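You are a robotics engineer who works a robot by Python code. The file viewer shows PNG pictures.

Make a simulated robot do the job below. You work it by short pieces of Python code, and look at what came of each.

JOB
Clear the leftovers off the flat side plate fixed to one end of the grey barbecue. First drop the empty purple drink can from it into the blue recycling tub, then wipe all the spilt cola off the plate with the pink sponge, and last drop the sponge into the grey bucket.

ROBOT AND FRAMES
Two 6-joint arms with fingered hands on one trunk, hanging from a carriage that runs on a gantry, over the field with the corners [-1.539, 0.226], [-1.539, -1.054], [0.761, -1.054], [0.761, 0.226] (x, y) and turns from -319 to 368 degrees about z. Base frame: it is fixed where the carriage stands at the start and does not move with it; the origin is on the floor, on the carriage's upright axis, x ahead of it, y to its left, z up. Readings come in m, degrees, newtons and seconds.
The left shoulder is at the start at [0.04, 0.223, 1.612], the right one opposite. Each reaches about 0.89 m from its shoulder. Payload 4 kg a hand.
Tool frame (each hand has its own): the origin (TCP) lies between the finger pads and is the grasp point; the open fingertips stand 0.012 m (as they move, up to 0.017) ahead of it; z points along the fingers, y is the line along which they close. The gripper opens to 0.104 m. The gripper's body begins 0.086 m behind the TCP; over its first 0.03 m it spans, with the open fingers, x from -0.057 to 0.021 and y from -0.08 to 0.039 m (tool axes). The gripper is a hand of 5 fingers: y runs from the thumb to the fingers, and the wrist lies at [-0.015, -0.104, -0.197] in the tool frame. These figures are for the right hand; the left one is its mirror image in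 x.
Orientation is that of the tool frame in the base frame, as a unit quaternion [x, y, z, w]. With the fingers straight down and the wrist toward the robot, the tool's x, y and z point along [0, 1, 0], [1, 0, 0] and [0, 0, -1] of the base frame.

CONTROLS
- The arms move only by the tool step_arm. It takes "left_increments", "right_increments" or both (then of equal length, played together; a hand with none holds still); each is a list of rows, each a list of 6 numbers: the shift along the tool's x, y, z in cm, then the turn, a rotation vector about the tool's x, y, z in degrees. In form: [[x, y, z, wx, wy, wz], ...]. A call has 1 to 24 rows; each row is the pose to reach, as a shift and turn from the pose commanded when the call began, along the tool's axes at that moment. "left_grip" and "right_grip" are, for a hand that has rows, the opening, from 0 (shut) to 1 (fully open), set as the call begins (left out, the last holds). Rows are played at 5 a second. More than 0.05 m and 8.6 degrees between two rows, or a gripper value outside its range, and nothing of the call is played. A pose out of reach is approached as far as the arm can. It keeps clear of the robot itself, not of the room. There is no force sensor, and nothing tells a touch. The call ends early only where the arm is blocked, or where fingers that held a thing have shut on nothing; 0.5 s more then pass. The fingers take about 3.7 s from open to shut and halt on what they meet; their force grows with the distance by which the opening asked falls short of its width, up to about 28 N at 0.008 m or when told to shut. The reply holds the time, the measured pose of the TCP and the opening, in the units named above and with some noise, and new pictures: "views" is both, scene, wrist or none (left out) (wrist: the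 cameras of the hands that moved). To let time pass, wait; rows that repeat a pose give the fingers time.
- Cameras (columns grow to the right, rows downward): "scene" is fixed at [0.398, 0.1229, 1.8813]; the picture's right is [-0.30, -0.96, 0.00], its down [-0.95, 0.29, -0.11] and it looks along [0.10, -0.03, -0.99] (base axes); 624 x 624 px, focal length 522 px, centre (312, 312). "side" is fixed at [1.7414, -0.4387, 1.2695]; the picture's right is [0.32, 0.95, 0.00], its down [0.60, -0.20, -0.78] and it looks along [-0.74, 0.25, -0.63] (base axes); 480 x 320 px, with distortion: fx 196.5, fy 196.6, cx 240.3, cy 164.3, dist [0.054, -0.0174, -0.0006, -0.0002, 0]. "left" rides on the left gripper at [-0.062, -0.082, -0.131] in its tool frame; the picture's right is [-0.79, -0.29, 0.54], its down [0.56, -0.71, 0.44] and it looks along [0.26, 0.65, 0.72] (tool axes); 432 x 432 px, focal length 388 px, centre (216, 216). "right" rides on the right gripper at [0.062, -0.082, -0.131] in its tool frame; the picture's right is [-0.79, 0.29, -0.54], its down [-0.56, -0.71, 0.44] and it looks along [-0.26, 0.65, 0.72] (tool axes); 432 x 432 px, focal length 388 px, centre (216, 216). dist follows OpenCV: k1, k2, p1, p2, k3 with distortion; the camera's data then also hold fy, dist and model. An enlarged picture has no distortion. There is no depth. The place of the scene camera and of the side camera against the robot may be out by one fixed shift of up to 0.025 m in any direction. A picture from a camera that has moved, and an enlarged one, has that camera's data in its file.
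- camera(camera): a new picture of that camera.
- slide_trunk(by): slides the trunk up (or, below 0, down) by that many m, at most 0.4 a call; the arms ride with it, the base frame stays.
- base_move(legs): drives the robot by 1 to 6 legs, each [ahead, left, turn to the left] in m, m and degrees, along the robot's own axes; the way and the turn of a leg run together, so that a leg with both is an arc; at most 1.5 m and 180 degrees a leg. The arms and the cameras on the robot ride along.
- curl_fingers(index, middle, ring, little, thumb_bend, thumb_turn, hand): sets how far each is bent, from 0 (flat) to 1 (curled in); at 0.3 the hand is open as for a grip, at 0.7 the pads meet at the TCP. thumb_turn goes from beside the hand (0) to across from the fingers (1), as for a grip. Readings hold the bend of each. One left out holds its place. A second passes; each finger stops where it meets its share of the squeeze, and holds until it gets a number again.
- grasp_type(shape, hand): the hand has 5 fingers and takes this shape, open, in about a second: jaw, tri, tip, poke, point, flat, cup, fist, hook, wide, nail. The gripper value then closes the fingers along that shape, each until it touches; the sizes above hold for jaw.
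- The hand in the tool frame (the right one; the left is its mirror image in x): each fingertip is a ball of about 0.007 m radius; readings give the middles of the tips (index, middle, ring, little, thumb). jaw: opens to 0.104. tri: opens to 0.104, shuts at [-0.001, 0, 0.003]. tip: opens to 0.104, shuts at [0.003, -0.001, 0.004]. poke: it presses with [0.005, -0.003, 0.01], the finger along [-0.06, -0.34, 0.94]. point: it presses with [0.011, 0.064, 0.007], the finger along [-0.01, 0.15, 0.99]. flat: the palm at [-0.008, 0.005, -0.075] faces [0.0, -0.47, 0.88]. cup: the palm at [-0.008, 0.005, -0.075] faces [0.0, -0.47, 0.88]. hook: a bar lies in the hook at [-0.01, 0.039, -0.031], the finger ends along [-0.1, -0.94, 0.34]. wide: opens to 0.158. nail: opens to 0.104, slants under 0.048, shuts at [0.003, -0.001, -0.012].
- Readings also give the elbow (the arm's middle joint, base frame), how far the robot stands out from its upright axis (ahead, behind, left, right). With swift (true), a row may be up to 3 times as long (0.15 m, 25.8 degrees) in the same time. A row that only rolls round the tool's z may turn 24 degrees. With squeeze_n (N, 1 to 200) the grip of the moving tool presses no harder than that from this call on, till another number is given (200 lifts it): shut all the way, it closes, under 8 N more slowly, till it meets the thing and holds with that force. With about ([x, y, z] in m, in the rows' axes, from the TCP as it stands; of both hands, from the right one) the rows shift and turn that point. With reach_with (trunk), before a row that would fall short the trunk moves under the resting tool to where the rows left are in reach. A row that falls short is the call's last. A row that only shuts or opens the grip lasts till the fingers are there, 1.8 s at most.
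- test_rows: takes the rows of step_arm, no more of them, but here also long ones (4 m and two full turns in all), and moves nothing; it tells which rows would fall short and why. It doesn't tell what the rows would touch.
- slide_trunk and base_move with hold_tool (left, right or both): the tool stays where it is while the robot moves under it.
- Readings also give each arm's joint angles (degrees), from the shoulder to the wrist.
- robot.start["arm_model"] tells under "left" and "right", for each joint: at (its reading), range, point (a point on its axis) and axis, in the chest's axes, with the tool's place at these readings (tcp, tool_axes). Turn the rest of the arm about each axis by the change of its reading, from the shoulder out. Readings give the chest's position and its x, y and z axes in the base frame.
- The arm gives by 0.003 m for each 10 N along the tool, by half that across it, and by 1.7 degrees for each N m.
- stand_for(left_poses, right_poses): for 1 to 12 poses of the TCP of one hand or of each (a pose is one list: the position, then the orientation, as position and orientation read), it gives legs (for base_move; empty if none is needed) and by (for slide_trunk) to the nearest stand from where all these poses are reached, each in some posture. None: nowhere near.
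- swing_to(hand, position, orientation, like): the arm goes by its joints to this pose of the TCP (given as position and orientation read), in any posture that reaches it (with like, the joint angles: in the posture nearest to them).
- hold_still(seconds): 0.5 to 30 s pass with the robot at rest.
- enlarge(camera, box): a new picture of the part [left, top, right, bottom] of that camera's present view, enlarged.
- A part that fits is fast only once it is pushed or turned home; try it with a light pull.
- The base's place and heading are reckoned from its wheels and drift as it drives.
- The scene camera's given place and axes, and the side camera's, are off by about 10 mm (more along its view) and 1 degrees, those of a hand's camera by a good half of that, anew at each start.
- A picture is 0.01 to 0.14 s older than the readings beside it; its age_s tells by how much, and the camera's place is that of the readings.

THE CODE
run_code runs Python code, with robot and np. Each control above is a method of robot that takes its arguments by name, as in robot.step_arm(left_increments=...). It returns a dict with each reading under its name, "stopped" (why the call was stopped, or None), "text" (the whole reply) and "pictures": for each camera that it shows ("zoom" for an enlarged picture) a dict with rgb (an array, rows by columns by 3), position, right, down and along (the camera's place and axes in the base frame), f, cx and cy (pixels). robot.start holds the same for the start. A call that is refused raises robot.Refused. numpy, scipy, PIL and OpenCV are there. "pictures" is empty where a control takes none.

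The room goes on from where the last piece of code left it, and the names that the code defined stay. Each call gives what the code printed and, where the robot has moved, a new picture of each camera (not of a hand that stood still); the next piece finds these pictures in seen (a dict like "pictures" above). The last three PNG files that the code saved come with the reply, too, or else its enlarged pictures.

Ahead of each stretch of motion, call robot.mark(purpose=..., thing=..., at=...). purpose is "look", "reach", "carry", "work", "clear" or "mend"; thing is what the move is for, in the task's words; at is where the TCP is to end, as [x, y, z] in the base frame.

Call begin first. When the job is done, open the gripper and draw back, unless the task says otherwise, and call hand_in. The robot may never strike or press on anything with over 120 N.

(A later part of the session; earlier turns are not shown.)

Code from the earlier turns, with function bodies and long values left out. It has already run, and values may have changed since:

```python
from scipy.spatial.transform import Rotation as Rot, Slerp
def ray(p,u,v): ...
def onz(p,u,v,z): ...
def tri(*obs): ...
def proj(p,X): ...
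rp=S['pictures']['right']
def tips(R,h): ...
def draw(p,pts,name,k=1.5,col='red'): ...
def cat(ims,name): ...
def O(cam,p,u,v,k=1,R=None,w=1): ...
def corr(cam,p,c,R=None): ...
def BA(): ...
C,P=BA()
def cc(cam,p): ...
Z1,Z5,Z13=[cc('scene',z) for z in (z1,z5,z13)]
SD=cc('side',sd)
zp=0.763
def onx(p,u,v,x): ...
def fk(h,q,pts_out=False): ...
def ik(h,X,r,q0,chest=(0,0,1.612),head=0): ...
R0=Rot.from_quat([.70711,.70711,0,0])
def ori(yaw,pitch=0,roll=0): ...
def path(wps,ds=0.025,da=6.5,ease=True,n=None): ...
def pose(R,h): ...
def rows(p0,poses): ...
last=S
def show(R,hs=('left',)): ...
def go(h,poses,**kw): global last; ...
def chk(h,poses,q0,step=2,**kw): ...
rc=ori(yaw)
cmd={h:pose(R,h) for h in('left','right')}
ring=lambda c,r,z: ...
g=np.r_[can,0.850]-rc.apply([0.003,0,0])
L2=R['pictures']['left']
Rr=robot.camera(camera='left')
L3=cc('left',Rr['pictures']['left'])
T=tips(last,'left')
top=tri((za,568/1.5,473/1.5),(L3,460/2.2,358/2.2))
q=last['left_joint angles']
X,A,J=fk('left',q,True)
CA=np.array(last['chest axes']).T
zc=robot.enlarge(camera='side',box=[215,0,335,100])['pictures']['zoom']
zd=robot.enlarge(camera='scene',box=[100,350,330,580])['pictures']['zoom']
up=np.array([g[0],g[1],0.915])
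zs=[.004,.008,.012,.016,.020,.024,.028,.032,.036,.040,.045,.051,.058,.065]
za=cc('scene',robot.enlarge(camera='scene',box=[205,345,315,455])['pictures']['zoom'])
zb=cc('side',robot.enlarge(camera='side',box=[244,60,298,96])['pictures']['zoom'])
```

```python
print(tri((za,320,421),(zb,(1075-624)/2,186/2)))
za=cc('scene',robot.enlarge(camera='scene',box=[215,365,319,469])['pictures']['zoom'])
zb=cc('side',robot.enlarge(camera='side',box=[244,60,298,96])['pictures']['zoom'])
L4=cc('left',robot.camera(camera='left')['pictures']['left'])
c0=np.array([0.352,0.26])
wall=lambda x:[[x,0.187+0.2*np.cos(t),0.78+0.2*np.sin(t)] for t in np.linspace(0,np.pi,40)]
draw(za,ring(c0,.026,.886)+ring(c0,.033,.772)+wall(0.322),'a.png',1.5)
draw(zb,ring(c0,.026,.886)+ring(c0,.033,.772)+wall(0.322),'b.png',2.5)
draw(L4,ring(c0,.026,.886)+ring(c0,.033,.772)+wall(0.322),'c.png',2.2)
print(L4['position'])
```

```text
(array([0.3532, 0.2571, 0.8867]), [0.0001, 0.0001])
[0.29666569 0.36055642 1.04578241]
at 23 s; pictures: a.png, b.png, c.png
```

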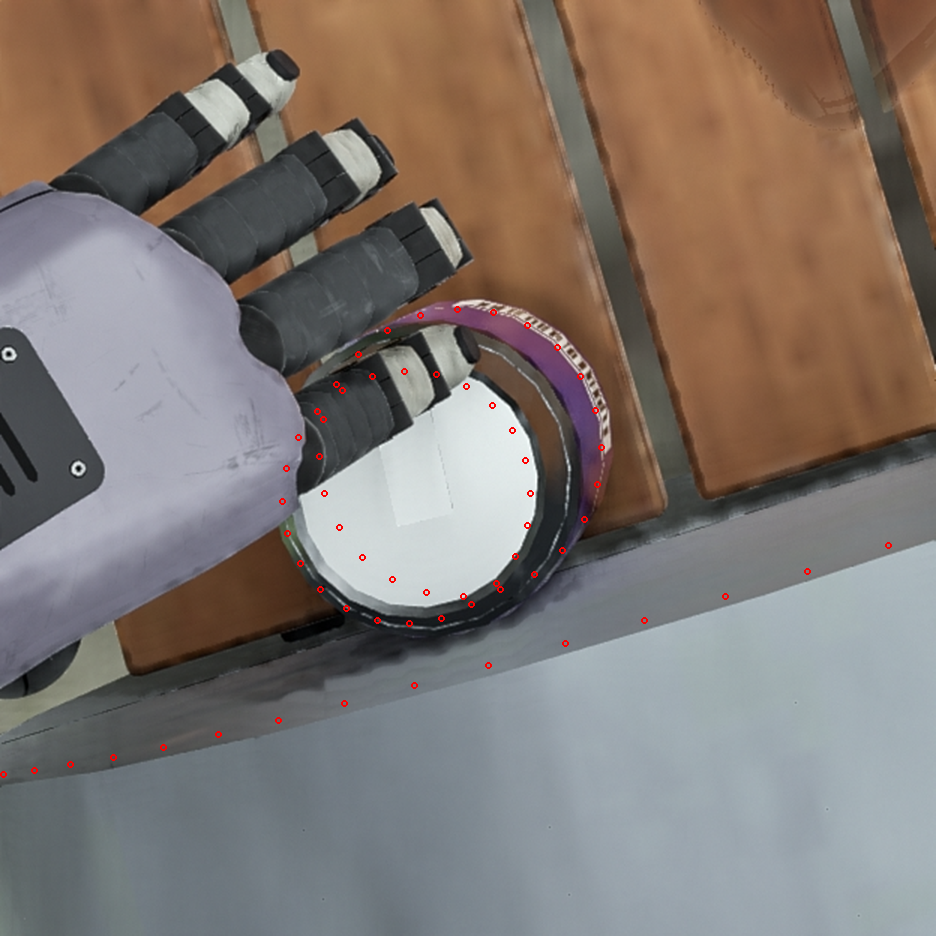

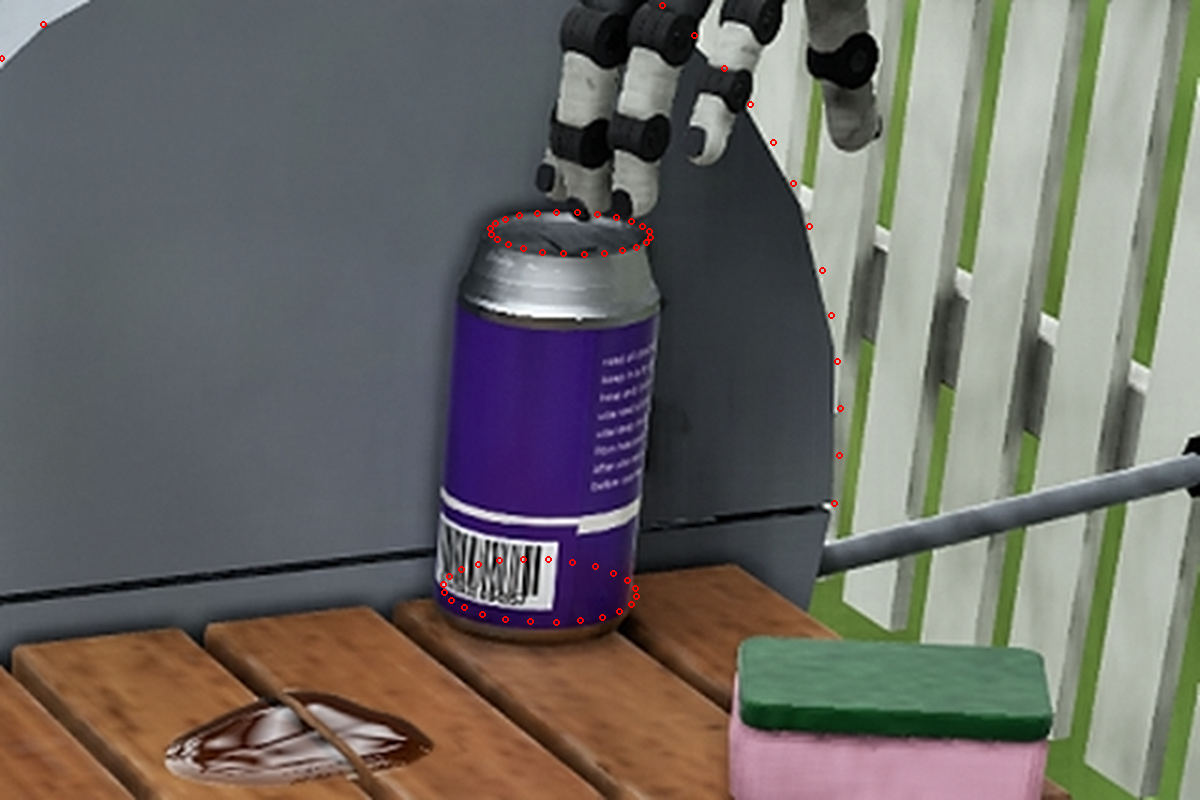

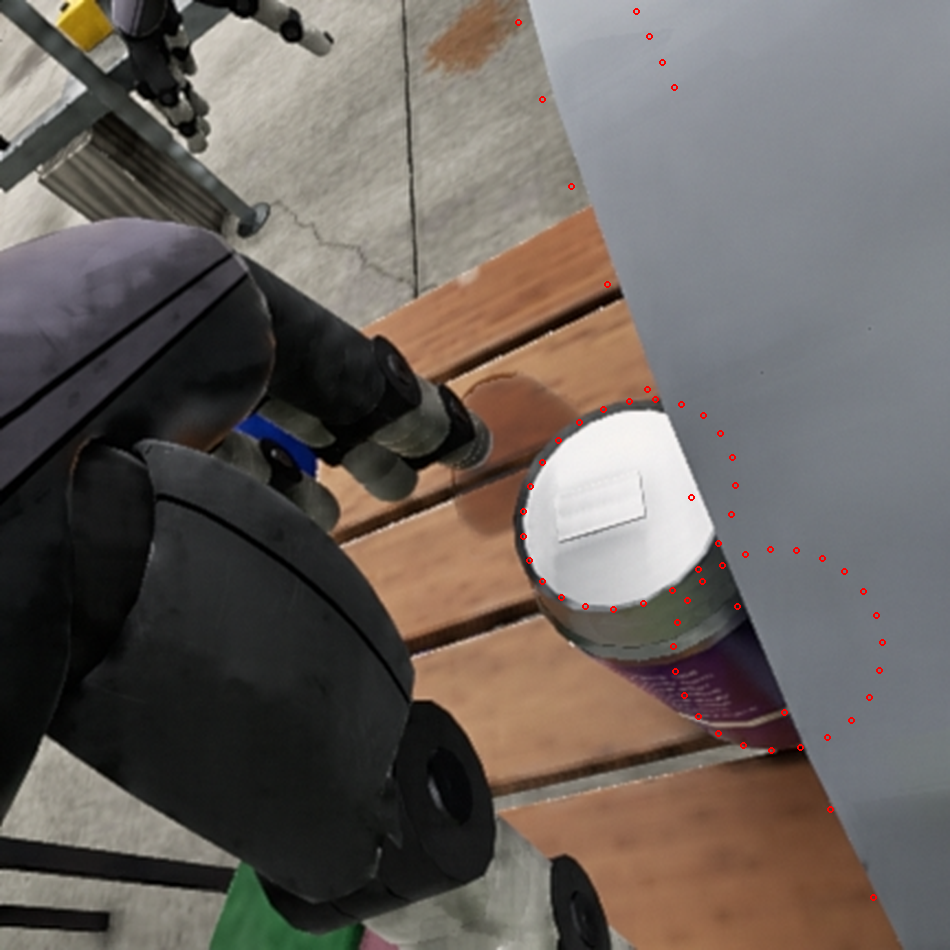

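```python
can=np.array([0.353,0.2585]);rc=Rot.from_euler('y',5,degrees=True)*ori(-90)
g=np.r_[can,0.851]
robot.mark(purpose='mend',thing='empty purple drink can',at=g.round(4).tolist())
pp=path([cmd['left'],(g+[0.002,0.003,0.061],rc),(g+[0,0,0.045],rc)],ds=0.012,da=4)
chk('left',pp+[(g,rc)],last['left_joint angles'],3,chest=last['chest position'])
R=go('left',pp,views='wrist')
L5=cc('left',R['pictures']['left'])
zb=cc('side',robot.enlarge(camera='side',box=[240,52,306,96])['pictures']['zoom'])
za=cc('scene',robot.enlarge(camera='scene',box=[195,350,325,480])['pictures']['zoom'])
cat([draw(L5,ring(can,.026,.886),None,1.45),draw(zb,ring(can,.026,.886),None,1.5),draw(za,[],None,1)],'a.png')
```

```text
0 [0.372 0.29  0.915] [ -4.  21.   0.  97.  57. -84. -75.] 0.0
3 [0.357 0.265 0.913] [ -1.  17.   0.  96.  54. -94. -81.] 0.0
6 [0.353 0.258 0.896] [  1.  14.   0.  91.  51. -95. -86.] 0.0
7 [0.353 0.258 0.851] [  3.  12.   0.  81.  49. -90. -92.] 0.0
t 24.5 stopped None base [-0.0016, 0.0054, -0.3] chest [0.0006, -0.0004, 1.4814]
left [0.3537, 0.2588, 0.8953] ypr [-90.    0.1  -4.7] open 0.1031 bend [0.33, 0.3, 0.3, 0.31, 0.3, 0.98] q [0.5, 14.1, 0.0, 91.2, 51.1, -94.9, -85.8] elbow [0.0715, 0.3076, 1.1483]
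at 24 s; pictures: scene, left, side, a.png
```

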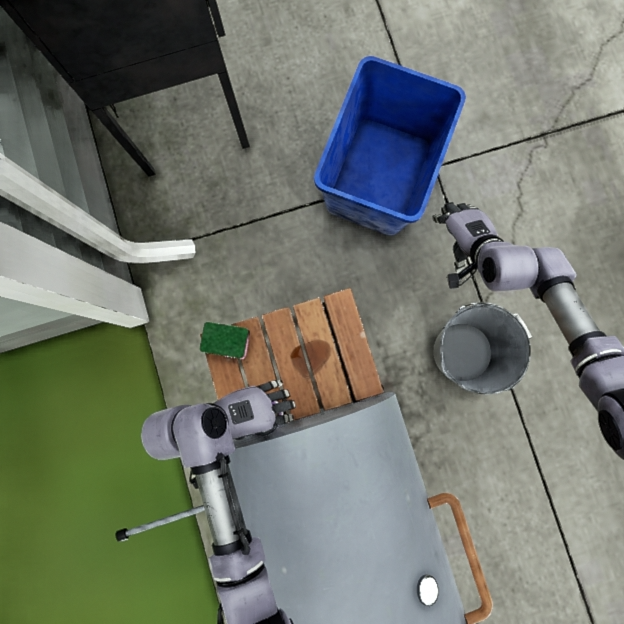

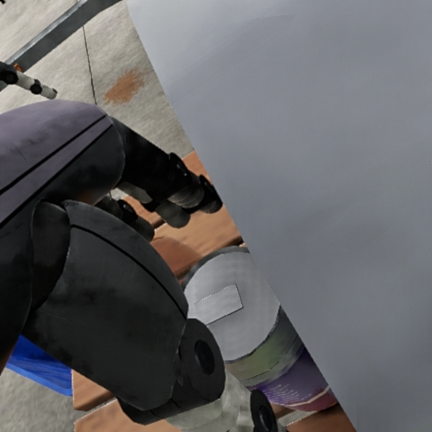

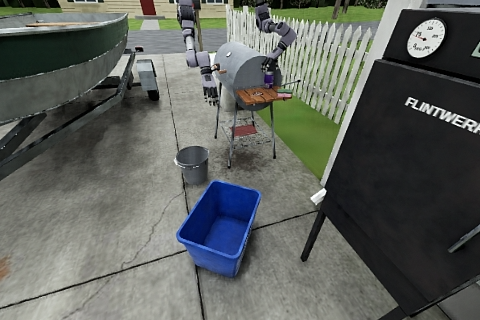

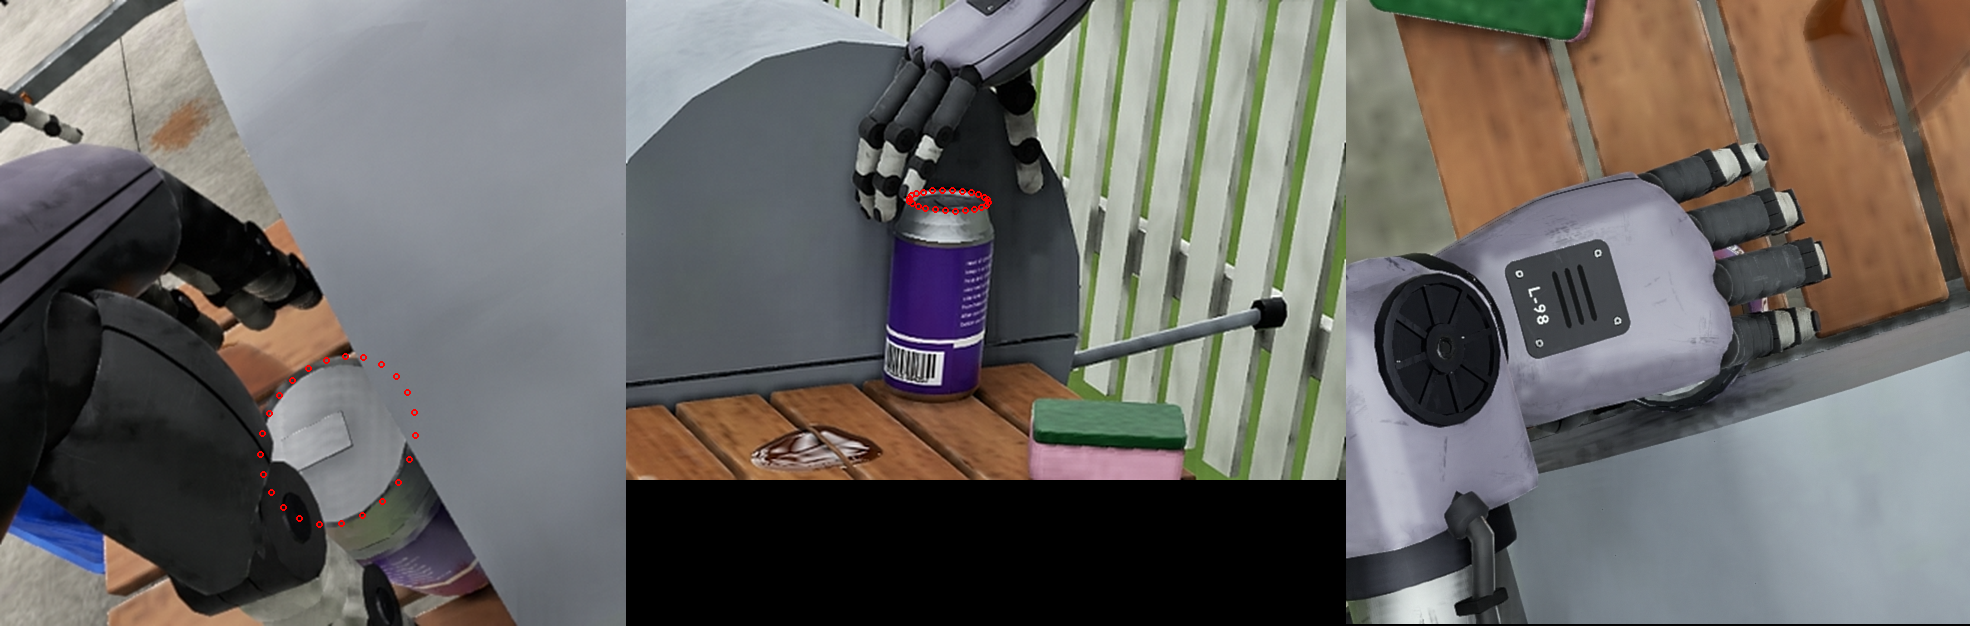

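```python
def err(R,h='left'):
    p,r=pose(R,h);return np.linalg.norm(p-cmd[h][0]),np.degrees((r*cmd[h][1].inv()).magnitude())
robot.mark(purpose='reach',thing='empty purple drink can',at=g.round(4).tolist())
R=go('left',path([cmd['left'],(g,rc)],ds=0.012));e=err(R);print(e)
if R['stopped'] is None and e[0]<0.003 and e[1]<1:
    R=go('left',[cmd['left']],left_grip=0,squeeze_n=10,views='wrist');print(R['left_fingertips'])
zb=robot.enlarge(camera='side',box=[240,52,306,96])['pictures']['zoom']
draw(zb,[],'a.png',2)
```

```text
t 25.8 stopped None base [-0.0016, 0.0054, -0.3] chest [0.0006, -0.0003, 1.4814]
left [0.3537, 0.2595, 0.8502] ypr [-90.    0.1  -4.7] open 0.1031 bend [0.33, 0.3, 0.3, 0.31, 0.3, 0.98] q [3.1, 12.2, 0.0, 79.9, 48.9, -89.7, -92.8] elbow [0.0885, 0.2995, 1.1476]
(0.0014594519519326719, 0.3208489384220786)
t 28.3 stopped None base [-0.0016, 0.0054, -0.3] chest [0.0006, -0.0004, 1.4814]
left [0.3538, 0.2594, 0.8504] ypr [-90.    0.1  -4.7] open 0.0576 bend [0.48, 0.47, 0.53, 0.53, 0.48, 1.0] q [3.1, 12.2, 0.0, 80.0, 48.9, -89.7, -92.7] elbow [0.0885, 0.2995, 1.1476]
[[-0.0091, 0.0347, 0.0038], [0.0096, 0.0364, 0.0037], [0.0298, 0.0308, -0.0005], [0.049, 0.0304, -0.0121], [0.0001, -0.0377, 0.0028]]
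at 28 s; pictures: scene, left, side, a.png
```

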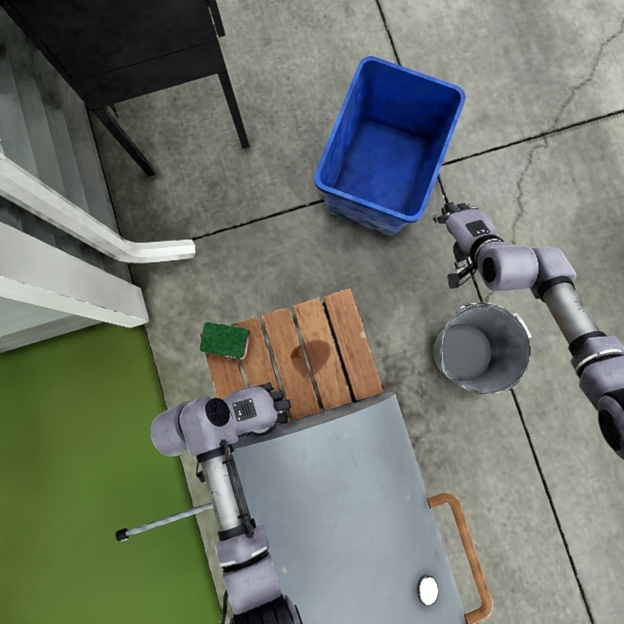

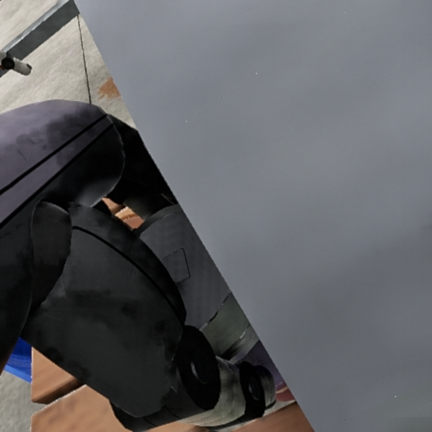

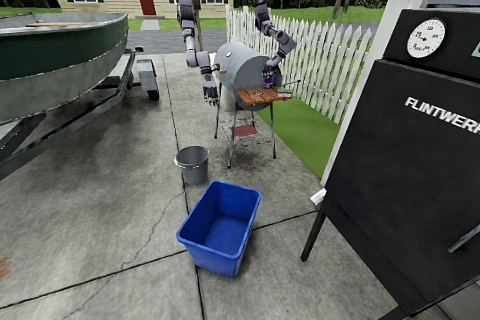

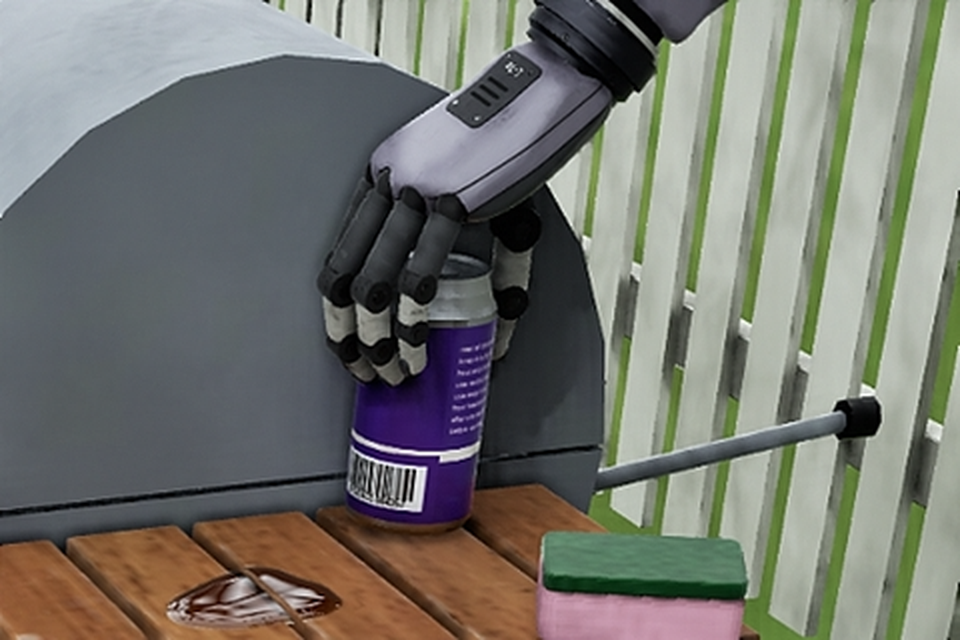

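```python
tub=np.mean([P[k] for k in 'ABCD'],0);print(tub)
robot.mark(purpose='carry',thing='empty purple drink can',at=[1.03,-0.295,0.39])
pp=path([cmd['left'],(g+[0.012,0,0.025],rc),([0.42,0.255,0.925],ori(-68)),([0.50,0.25,0.94],ori(-30))],ds=0.022,da=6.5)
chk('left',pp,last['left_joint angles'],4,chest=last['chest position'])
R=go('left',pp,views='wrist')
```

```text
[ 1.03820545 -0.30083419  0.32701003]
0 [0.357 0.258 0.861] [  3.  13.   0.  82.  49. -91. -91.] 0.0
4 [0.399 0.257 0.912] [  2.  14.   0.  93.  50. -87. -74.] 0.0
8 [0.455 0.253 0.934] [  3.  11.   0.  96.  40. -75. -53.] 0.0
12 [0.494 0.25  0.94 ] [  5.   6.   0.  93.  27. -67. -35.] 0.0
13 [0.5  0.25 0.94] [  6.   5.   0.  93.  24. -66. -32.] 0.0
t 31.6 stopped None base [-0.0016, 0.0054, -0.3] chest [0.0006, -0.0004, 1.4814]
left [0.5012, 0.2504, 0.9382] ypr [-29.9   0.2  -0.3] open 0.0575 bend [0.49, 0.48, 0.53, 0.53, 0.48, 0.99] q [5.9, 5.4, 0.0, 91.9, 24.6, -66.1, -32.5] elbow [0.1063, 0.2555, 1.1454]
at 32 s; pictures: scene, left, side
```

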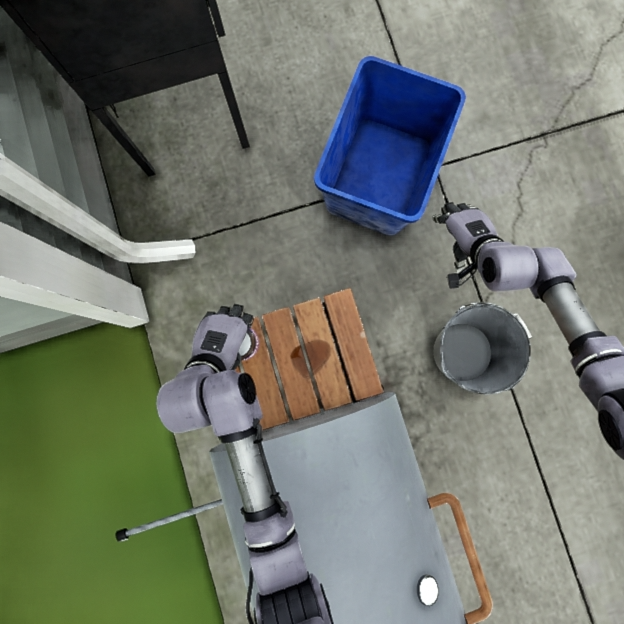

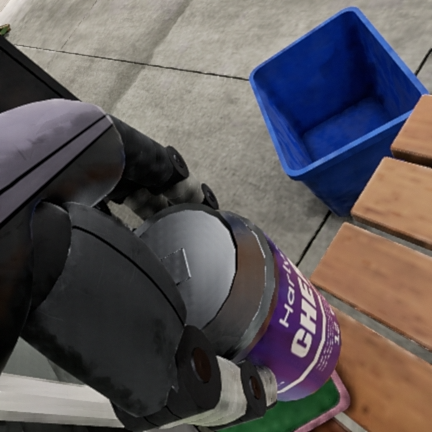

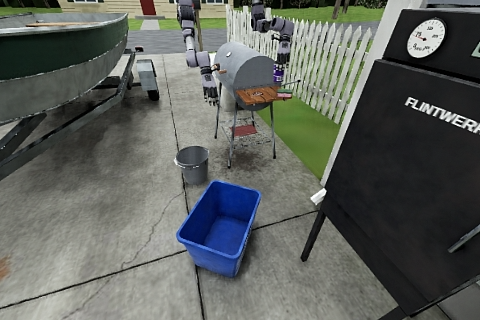

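```python
def sync(R):
    global last
    last=R
    for h in('left','right'):cmd[h]=pose(R,h)
    show(R,('left','right'))
robot.mark(purpose='carry',thing='empty purple drink can',at=[1.03,-0.295,0.39])
R=robot.base_move(legs=[[0.52,-0.535,0]]);sync(R)
```

```text
t 35.8 stopped None base [0.5098, -0.537, 0.1] chest [0.5133, -0.5371, 1.4817]
left [1.0122, -0.2869, 0.9386] ypr [-30.    0.1  -0.2] open 0.0575 bend [0.49, 0.48, 0.53, 0.53, 0.48, 0.99] q [5.9, 5.5, 0.0, 92.0, 24.7, -66.1, -32.6] elbow [0.617, -0.2801, 1.143]
right [1.0972, -0.7502, 0.8158] ypr [0.2 0.  0. ] open 0.1039 bend [0.3, 0.3, 0.3, 0.3, 0.3, 0.98] q [27.0, 6.0, 0.0, 31.4, -164.0, 22.1, 166.1] elbow [0.7339, -0.7949, 1.1897]
at 36 s; pictures: scene, right, left, side
```

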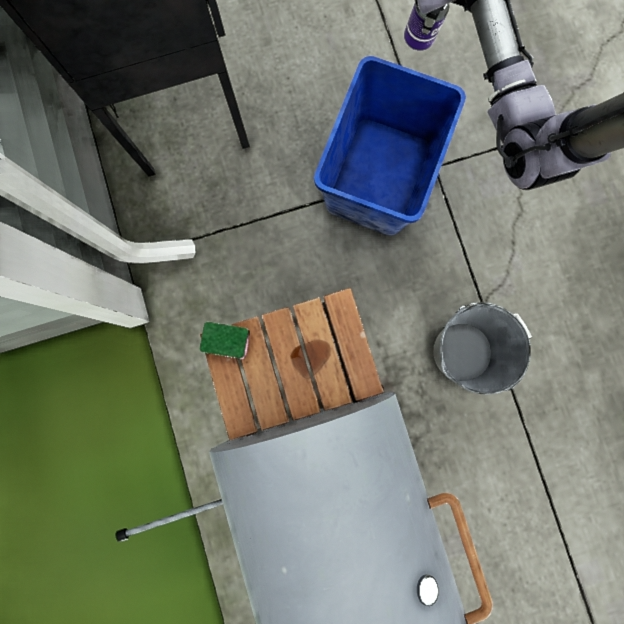

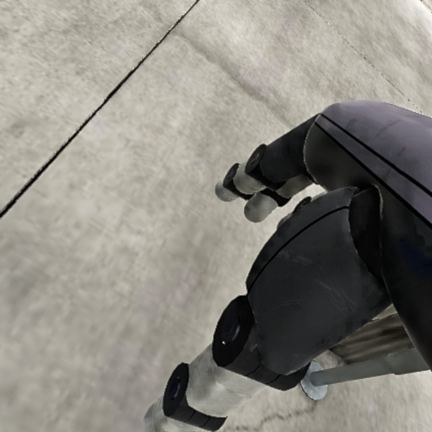

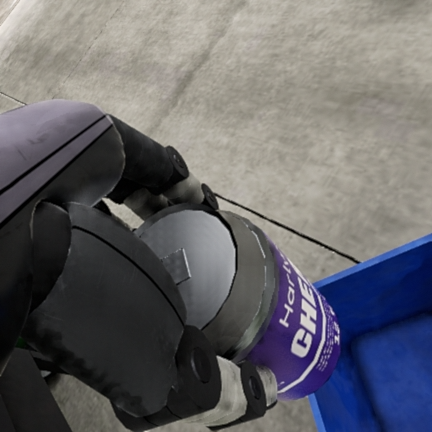

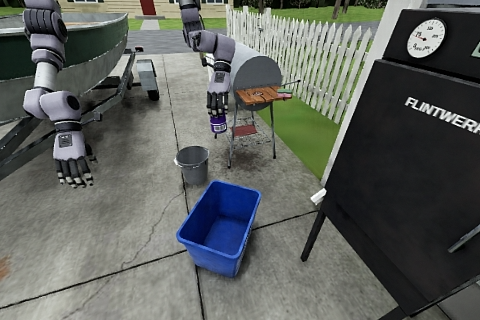

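```python
tgt=np.array([1.015,-0.29,0.375])
print(ik('left',tgt,cmd['left'][1],last['left_joint angles'],chest=np.array(last['chest position'])-[0,0,0.4]))
robot.mark(purpose='carry',thing='empty purple drink can',at=tgt.tolist())
R=robot.slide_trunk(by=-0.4);sync(R)
if R['stopped'] is None:
    pp=path([cmd['left'],(tgt,cmd['left'][1])],ds=0.03)
    chk('left',pp,last['left_joint angles'],4,chest=last['chest position'])
    R=go('left',pp,views='wrist')
```

```text
(array([ 17.31068518,   3.77390398,   0.        ,  47.17814432,
        36.90187569, -37.11617253, -54.50780968]), 3.194536846812427e-13)
t 41.1 stopped None base [0.51, -0.5372, 0.1] chest [0.5137, -0.5385, 1.0818]
left [1.0127, -0.2857, 0.5396] ypr [-30.    0.1  -0.2] open 0.0575 bend [0.49, 0.48, 0.53, 0.53, 0.48, 0.99] q [5.8, 5.5, 0.0, 92.1, 24.7, -66.2, -32.5] elbow [0.6178, -0.2828, 0.7431]
right [1.0986, -0.7496, 0.4165] ypr [0.2 0.  0. ] open 0.1039 bend [0.3, 0.3, 0.3, 0.3, 0.3, 0.98] q [26.8, 6.0, 0.0, 31.8, -164.2, 22.3, 166.4] elbow [0.7365, -0.7967, 0.7903]
0 [ 1.013 -0.286  0.523] [  6.   5.   0.  89.  25. -64. -34.] 0.0
4 [ 1.014 -0.289  0.415] [ 12.   4.   0.  63.  31. -45. -46.] 0.0
6 [ 1.015 -0.29   0.375] [ 17.   4.   0.  47.  37. -37. -55.] 0.0
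t 43.0 stopped None base [0.51, -0.5372, 0.1] chest [0.5138, -0.5384, 1.0821]
left [1.0163, -0.2909, 0.3762] ypr [-30.    0.1  -0.2] open 0.0575 bend [0.49, 0.48, 0.53, 0.53, 0.48, 0.99] q [17.4, 3.7, 0.0, 47.0, 36.9, -37.1, -54.5] elbow [0.6835, -0.2924, 0.7676]
at 43 s; pictures: scene, right, left, side
```

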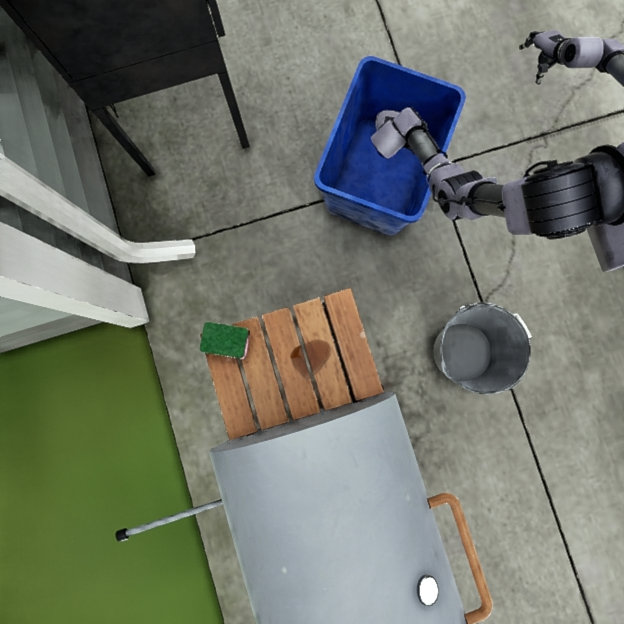

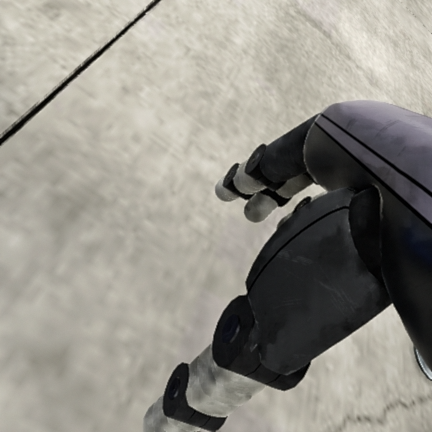

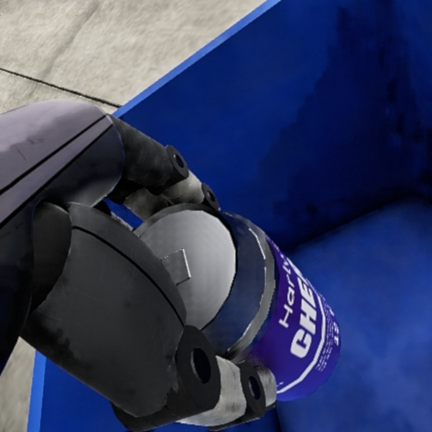

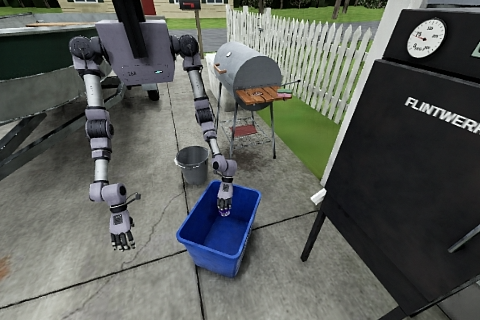

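```python
def dbar(X):
    r=np.hypot(X[1]-0.187,X[2]-0.78)-0.2;a=max(X[0]-0.321,-0.3-X[0])
    return np.hypot(max(r,0),max(a,0)) if (r>0 or a>0) else max(r,a)
def clear(q,chest):
    X,A,J=fk('left',q,True);J=J+chest;X=X+chest
    W=X+A@[0.015,-0.104,-0.197];cam=X+A@[-0.062,-0.082,-0.131]
    seg=lambda a,b,r:min(dbar(a+(b-a)*t) for t in np.linspace(0,1,12))-r
    return np.round([seg(J[3],J[4],.06),seg(J[4],J[5],.05),dbar(J[5])-.075,seg(W,X+A@[.015,-.04,-.125],.045),dbar(cam)-.028],3)
sp=np.array([0.5274,0.2976])
for ch in([0.05,0.02,1.48],[0.12,0.0,1.48],[0.18,0.0,1.48],[0.12,0.05,1.48],[0.18,0.05,1.48],[0.18,0.0,1.53]):
    print(ch);q=last['left_joint angles']
    for X,yw in(([*sp,0.787],-26),([0.438,0.225,0.787],-90),([0.438,0.13,0.787],-90),([0.438,0.05,0.787],-90)):
        q,e=ik('left',X,ori(yw),q,chest=np.array(ch));print('  ',q.round(0),round(e,1),clear(q,np.array(ch)))
robot.mark(purpose='clear',thing='empty purple drink can',at=[1.015,-0.29,0.375])
R=go('left',[cmd['left']],left_grip=1,views='wrist')
```

```text
[0.05, 0.02, 1.48]
   [  9.   6.   0.  60.  34. -40. -46.] 0.0 [0.062 0.043 0.061 0.091 0.078]
   [  11.    4.    0.   60.   43.  -76. -103.] 0.0 [0.06  0.04  0.066 0.087 0.027]
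   [ 10.  -6.   0.  61.  32. -73. -99.] 0.0 [0.049 0.019 0.057 0.087 0.027]
   [ 12. -15.   0.  56.  24. -68. -96.] 0.0 [0.062 0.026 0.057 0.087 0.027]
[0.12, 0.0, 1.48]
   [ -3.  10.   0.  74.  37. -41. -45.] 0.0 [0.057 0.041 0.061 0.091 0.078]
   [  -2.    7.    0.   75.   46.  -78. -102.] 0.0 [0.053 0.035 0.066 0.087 0.027]
   [ -3.  -5.   0.  76.  33. -76. -99.] 0.0 [0.04  0.013 0.057 0.087 0.027]
   [ -2. -15.   0.  73.  23. -73. -98.] 0.0 [0.055 0.021 0.057 0.087 0.027]
[0.18, 0.0, 1.48]
   [-13.  11.   0.  83.  37. -39. -43.] 0.0 [0.061 0.043 0.061 0.091 0.078]
   [ -12.    8.    0.   85.   47.  -77. -101.] 0.0 [0.056 0.037 0.066 0.087 0.027]
   [ -12.   -5.    0.   86.   33.  -76. -100.] 0.0 [0.042 0.015 0.057 0.087 0.027]
   [ -12.  -16.    0.   82.   22.  -73. -100.] 0.0 [0.059 0.024 0.057 0.087 0.027]
[0.12, 0.05, 1.48]
   [ -4.   3.   0.  76.  28. -40. -41.] 0.0 [0.055 0.04  0.061 0.091 0.078]
   [  -3.    1.    0.   77.   39.  -78. -100.] 0.0 [0.053 0.035 0.066 0.087 0.027]
   [ -2. -11.   0.  75.  27. -74. -98.] 0.0 [0.044 0.016 0.057 0.087 0.027]
   [ -1. -20.   0.  69.  18. -69. -97.] 0.0 [0.061 0.025 0.057 0.087 0.027]
[0.18, 0.05, 1.48]
   [-14.   4.   0.  85.  29. -39. -41.] 0.0 [0.059 0.042 0.061 0.091 0.078]
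   [ -12.    1.    0.   86.   39.  -77. -100.] 0.0 [0.055 0.036 0.066 0.087 0.027]
   [ -12.  -12.    0.   84.   26.  -75. -100.] 0.0 [0.046 0.018 0.057 0.087 0.027]
   [ -11.  -23.    0.   78.   16.  -70. -100.] 0.0 [0.066 0.028 0.057 0.087 0.027]
[0.18, 0.0, 1.53]
   [ -8.  10.   0.  68.  45. -33. -54.] 0.0 [0.093 0.059 0.061 0.091 0.078]
   [  -6.    7.    0.   69.   48.  -70. -109.] 0.0 [0.086 0.055 0.066 0.087 0.027]
   [  -7.   -4.    0.   70.   36.  -68. -106.] 0.0 [0.075 0.035 0.057 0.087 0.027]
   [  -6.  -14.    0.   67.   26.  -64. -104.] 0.0 [0.087 0.04  0.057 0.087 0.027]
t 44.7 stopped None base [0.51, -0.5372, 0.1] chest [0.5137, -0.5385, 1.0821]
left [1.0144, -0.29, 0.3748] ypr [-30.    0.1  -0.2] open 0.1022 bend [0.31, 0.3, 0.3, 0.31, 0.3, 0.98] q [17.3, 3.7, 0.0, 47.1, 36.8, -37.1, -54.5] elbow [0.683, -0.2928, 0.7629]
at 45 s; pictures: scene, left, side
```

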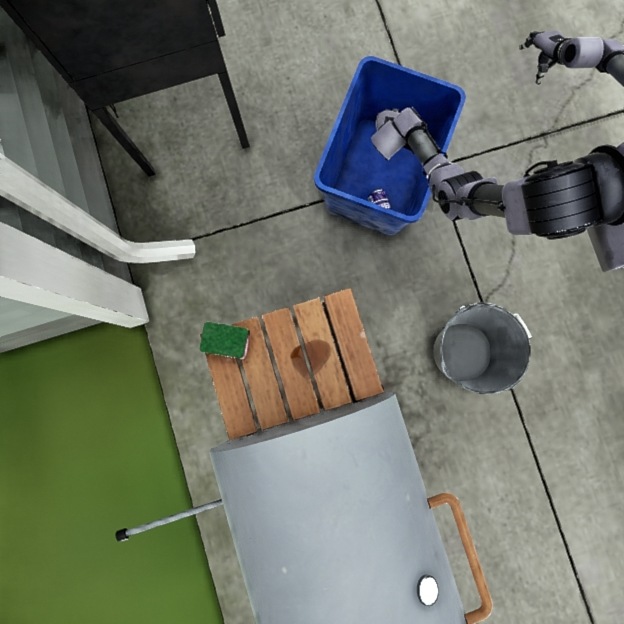

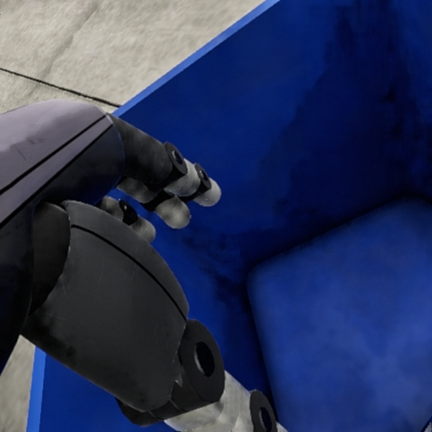

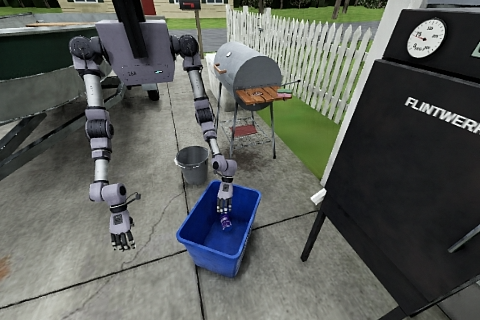

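```python
def clear(q,chest,head=0):
    H=Rot.from_euler('z',head,degrees=True).as_matrix()
    X,A,J=fk('left',q,True);J=J@H.T+chest;X=H@X+chest;A=H@A
    W=X+A@[0.015,-0.104,-0.197];cam=X+A@[-0.062,-0.082,-0.131]
    seg=lambda a,b,r:min(dbar(a+(b-a)*t) for t in np.linspace(0,1,12))-r
    return np.round([seg(J[3],J[4],.06),seg(J[4],J[5],.05),dbar(J[5])-.075,seg(W,X+A@[.015,-.04,-.125],.045),dbar(cam)-.028],3),J[3].round(2)
for ch,hd in(([0.08,0.18,1.48],-25),([0.12,0.18,1.48],-30),([0.05,0.2,1.48],-35),([0.1,0.1,1.48],-20),([0.1,0.2,1.48],-45)):
    print(ch,hd,'right hand',np.array(ch)+Rot.from_euler('z',hd,degrees=True).apply([.584,-.213,-.666]));q=last['left_joint angles']
    for X,yw in(([*sp,0.787],-26),([0.438,0.225,0.787],-90),([0.438,0.13,0.787],-90),([0.438,0.05,0.787],-90)):
        q,e=ik('left',X,ori(yw),q,chest=np.array(ch),head=hd);print('  ',q.round(0),round(e,1),*clear(q,np.array(ch),hd))
print('jack foot',onz(cc('right',rp),392,327,0),'trailer',onz(SD,3,180,0.3),onz(SD,100,115,0.3),'wheel',onz(SD,155,100,0),'boat',onz(SD,128,15,1.15),onz(SD,0,35,1.15))
```

```text
[0.08, 0.18, 1.48] -25 right hand [ 0.51926606 -0.25985262  0.814     ]
   [-14.   4.   0.  80.   6. -29.  -3.] 0.0 [0.089 0.056 0.061 0.091 0.078] [0.17 0.41 1.14]
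   [-12.   3.   0.  86.  41. -62. -80.] 0.0 [0.089 0.054 0.066 0.087 0.027] [0.18 0.4  1.14]
   [ -5.  -9.   0.  79.  29. -61. -79.] 0.0 [0.054 0.022 0.057 0.087 0.027] [0.19 0.32 1.14]
   [  1. -17.   0.  68.  21. -56. -77.] 0.0 [0.052 0.02  0.057 0.087 0.027] [0.2  0.26 1.15]
[0.12, 0.18, 1.48] -30 right hand [ 0.51925884 -0.29646341  0.814     ]
   [-24.   4.   0.  85.  -1. -25.   8.] 0.0 [0.105 0.063 0.061 0.091 0.078] [0.18 0.43 1.15]
   [-21.   4.   0.  93.  42. -57. -77.] 0.0 [0.104 0.061 0.066 0.087 0.027] [0.19 0.42 1.15]
   [-14.  -9.   0.  86.  29. -58. -76.] 0.0 [0.06  0.026 0.057 0.087 0.027] [0.19 0.34 1.14]
   [ -7. -17.   0.  77.  20. -54. -74.] 0.0 [0.051 0.02  0.057 0.087 0.027] [0.21 0.27 1.15]
[0.05, 0.2, 1.48] -35 right hand [ 0.40621301 -0.30944802  0.814     ]
   [-17.   9.   0.  79.  -0. -25.  15.] 0.0 [0.108 0.064 0.061 0.091 0.078] [0.18 0.44 1.15]
   [-15.   9.   0.  87.  47. -55. -73.] 0.0 [0.109 0.063 0.066 0.087 0.027] [0.2  0.44 1.14]
   [ -6.  -2.   0.  80.  34. -56. -71.] 0.0 [0.06  0.026 0.057 0.087 0.027] [0.2  0.35 1.13]
   [  2. -10.   0.  70.  26. -53. -69.] 0.0 [0.047 0.018 0.057 0.087 0.027] [0.21 0.29 1.14]
[0.1, 0.1, 1.48] -20 right hand [ 0.5759302  -0.29989429  0.814     ]
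   [-17.  10.   0.  83.  20. -29. -14.] 0.0 [0.085 0.055 0.061 0.091 0.078] [0.17 0.38 1.15]
   [-15.  10.   0.  87.  49. -64. -86.] 0.0 [0.085 0.052 0.066 0.087 0.027] [0.18 0.37 1.14]
   [-10.  -4.   0.  84.  35. -65. -84.] 0.0 [0.048 0.018 0.057 0.087 0.027] [0.18 0.29 1.14]
   [ -6. -13.   0.  77.  25. -62. -83.] 0.0 [0.046 0.016 0.057 0.087 0.027] [0.19 0.22 1.14]
[0.1, 0.2, 1.48] -45 right hand [ 0.36233662 -0.3635641   0.814     ]
   [-31.  11.   0.  82. -23. -18.  48.] 0.0 [0.144 0.076 0.061 0.091 0.078] [0.22 0.48 1.18]
   [ -28.   19.    0.   74. -102.   35.   85.] 0.0 [0.162 0.085 0.066 0.087 0.027] [0.28 0.5  1.18]
   [ -18.   11.    0.   72. -120.   38.   97.] 0.0 [0.097 0.055 0.057 0.087 0.027] [0.28 0.43 1.15]
   [ -10.    5.    0.   68. -131.   40.  103.] 0.0 [0.052 0.036 0.057 0.087 0.027] [0.29 0.37 1.14]
jack foot [ 1.53560742 -1.53642898  0.        ] trailer [ 0.26765788 -1.65076733  0.3       ] [-0.67355388 -1.23698329  0.3       ] wheel [-1.79956299 -0.75278427  0.        ] boat [-0.86515058 -0.68686367  1.15      ] [ 0.51167486 -1.04860914  1.15      ]
at 45 s; pictures: none, as the robot has not moved
```

```python
ch=np.array([0.15,0.03,1.55]);q=last['left_joint angles']
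for X,yw in(([*sp,0.787],-26),([0.438,0.225,0.787],-90),([0.438,0.13,0.787],-90),([0.438,0.05,0.787],-90)):
    q,e=ik('left',X,ori(yw),q,chest=ch);print('  ',q.round(0),round(e,1),*clear(q,ch))
rs=ori(-26)
gs=np.r_[sp,0.787]-rs.apply([0.008,0,0])
c=np.array(last['chest position'])
robot.mark(purpose='reach',thing='pink sponge',at=gs.round(4).tolist())
t=np.r_[c[:2]+gs[:2]-ch[:2],0.42]
R=go('left',path([cmd['left'],(cmd['left'][0]+[-0.04,0.005,0.028],ori(-29)),(t,rs)],ds=0.03))
R=robot.slide_trunk(by=0.4);R=robot.slide_trunk(by=float(1.55-R['chest position'][2]));sync(R)
if R['left_position'][2]>0.87:
    c=np.array(last['chest position'])
    R=robot.base_move(legs=[[float(ch[0]-c[0]),float(ch[1]-c[1]),0]]);sync(R)
```

```text
[  0.   6.   0.  57.  44. -30. -58.] 0.0 [0.106 0.066 0.061 0.091 0.078] [0.22 0.29 1.21]
   [   2.    3.    0.   57.   45.  -66. -112.] 0.0 [0.101 0.063 0.066 0.087 0.027] [0.23 0.27 1.21]
   [   1.   -7.    0.   57.   34.  -62. -107.] 0.0 [0.092 0.044 0.057 0.087 0.027] [0.23 0.21 1.21]
   [   3.  -15.    0.   51.   27.  -56. -105.] 0.0 [0.103 0.049 0.057 0.087 0.027] [0.24 0.16 1.22]
t 46.9 stopped None base [0.51, -0.5372, 0.1] chest [0.5135, -0.5383, 1.0821]
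left [0.8871, -0.2774, 0.4207] ypr [-26.1  -0.4  -0.1] open 0.1023 bend [0.31, 0.3, 0.3, 0.31, 0.3, 0.98] q [-11.8, 5.7, 0.0, 88.5, 28.0, -44.8, -37.5] elbow [0.515, -0.2794, 0.7401]
t 53.7 stopped None base [0.51, -0.5372, 0.1] chest [0.5143, -0.5372, 1.5498]
left [0.8891, -0.2784, 0.8887] ypr [-26.1  -0.2  -0.3] open 0.1023 bend [0.31, 0.3, 0.3, 0.31, 0.3, 0.98] q [-11.7, 5.6, 0.0, 88.6, 28.0, -45.0, -37.4] elbow [0.5132, -0.2789, 1.2081]
right [1.0985, -0.7498, 0.8836] ypr [0.2 0.  0. ] open 0.1039 bend [0.3, 0.3, 0.3, 0.3, 0.3, 0.98] q [27.1, 6.0, 0.0, 31.1, -163.9, 21.9, 166.1] elbow [0.7374, -0.7956, 1.259]
t 57.6 stopped None base [0.1485, 0.0261, -0.2] chest [0.1507, 0.0257, 1.5503]
left [0.5262, 0.2833, 0.8887] ypr [-26.2  -0.1  -0.2] open 0.1023 bend [0.31, 0.3, 0.3, 0.31, 0.3, 0.98] q [-11.8, 5.7, 0.0, 88.7, 28.0, -45.0, -37.4] elbow [0.1486, 0.2826, 1.2074]
right [0.734, -0.1888, 0.8833] ypr [-0.2  0.   0. ] open 0.1039 bend [0.3, 0.3, 0.3, 0.3, 0.3, 0.98] q [26.9, 6.0, 0.0, 31.7, -164.1, 22.3, 166.3] elbow [0.3703, -0.2341, 1.2577]
at 58 s; pictures: scene, right, left, side
```

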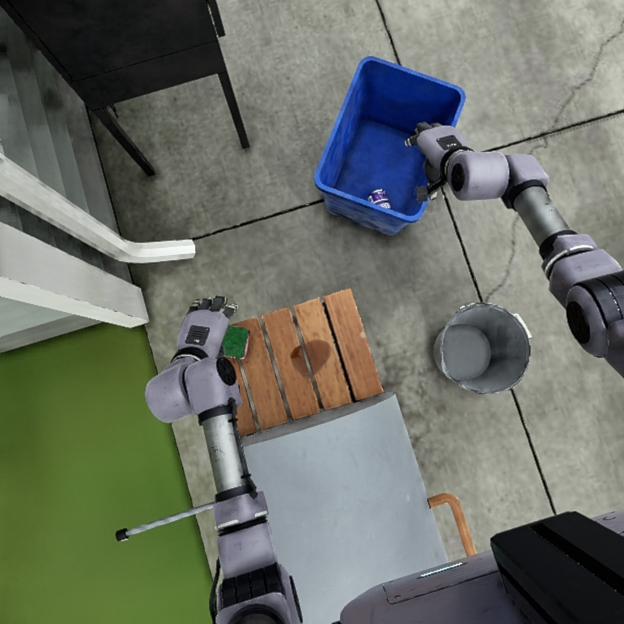

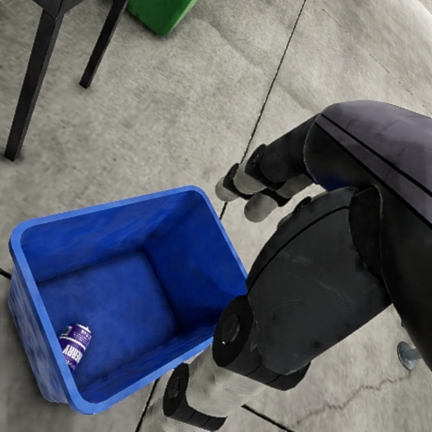

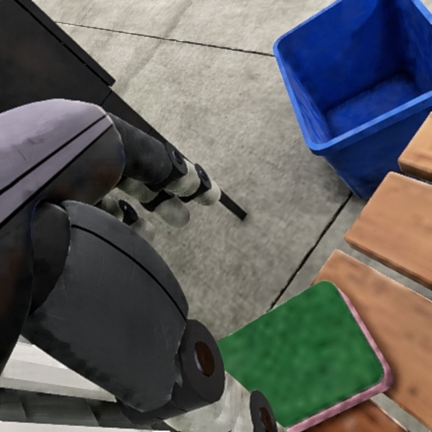

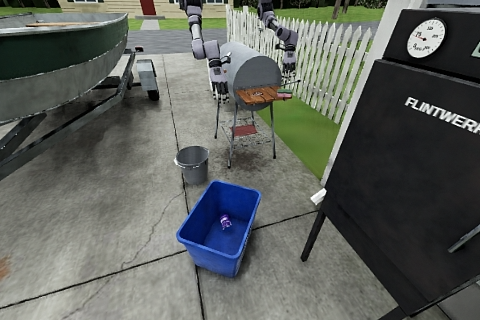

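```python
L6=cc('left',seen['left'])
def rect(c,r,z,a=0.0473,b=0.0323):
    o=[]
    for t in np.linspace(-1,1,7):
        for s in(-1,1): o+=[np.r_[c[:2],z]+r.apply([t*a,s*b,0]),np.r_[c[:2],z]+r.apply([s*a,t*b,0])]
    return o
slats=[onz(Z1,u,v,zp) for u,v in[(222,132),(234,128),(310,105),(321,102),(397,80),(408,76),(146,156)]]
draw(L6,rect(sp,rs,0.796)+slats,'a.png',2.4)
zb=cc('side',robot.enlarge(camera='side',box=[250,58,316,102])['pictures']['zoom'])
za=cc('scene',robot.enlarge(camera='scene',box=[165,280,275,390])['pictures']['zoom'])
cat([draw(zb,tips(last,'left'),None,1.9),draw(za,list(tips(last,'left'))+rect(sp,rs,0.796),None,1)],'b.png')
```

```text
at 58 s; pictures: a.png, b.png
```

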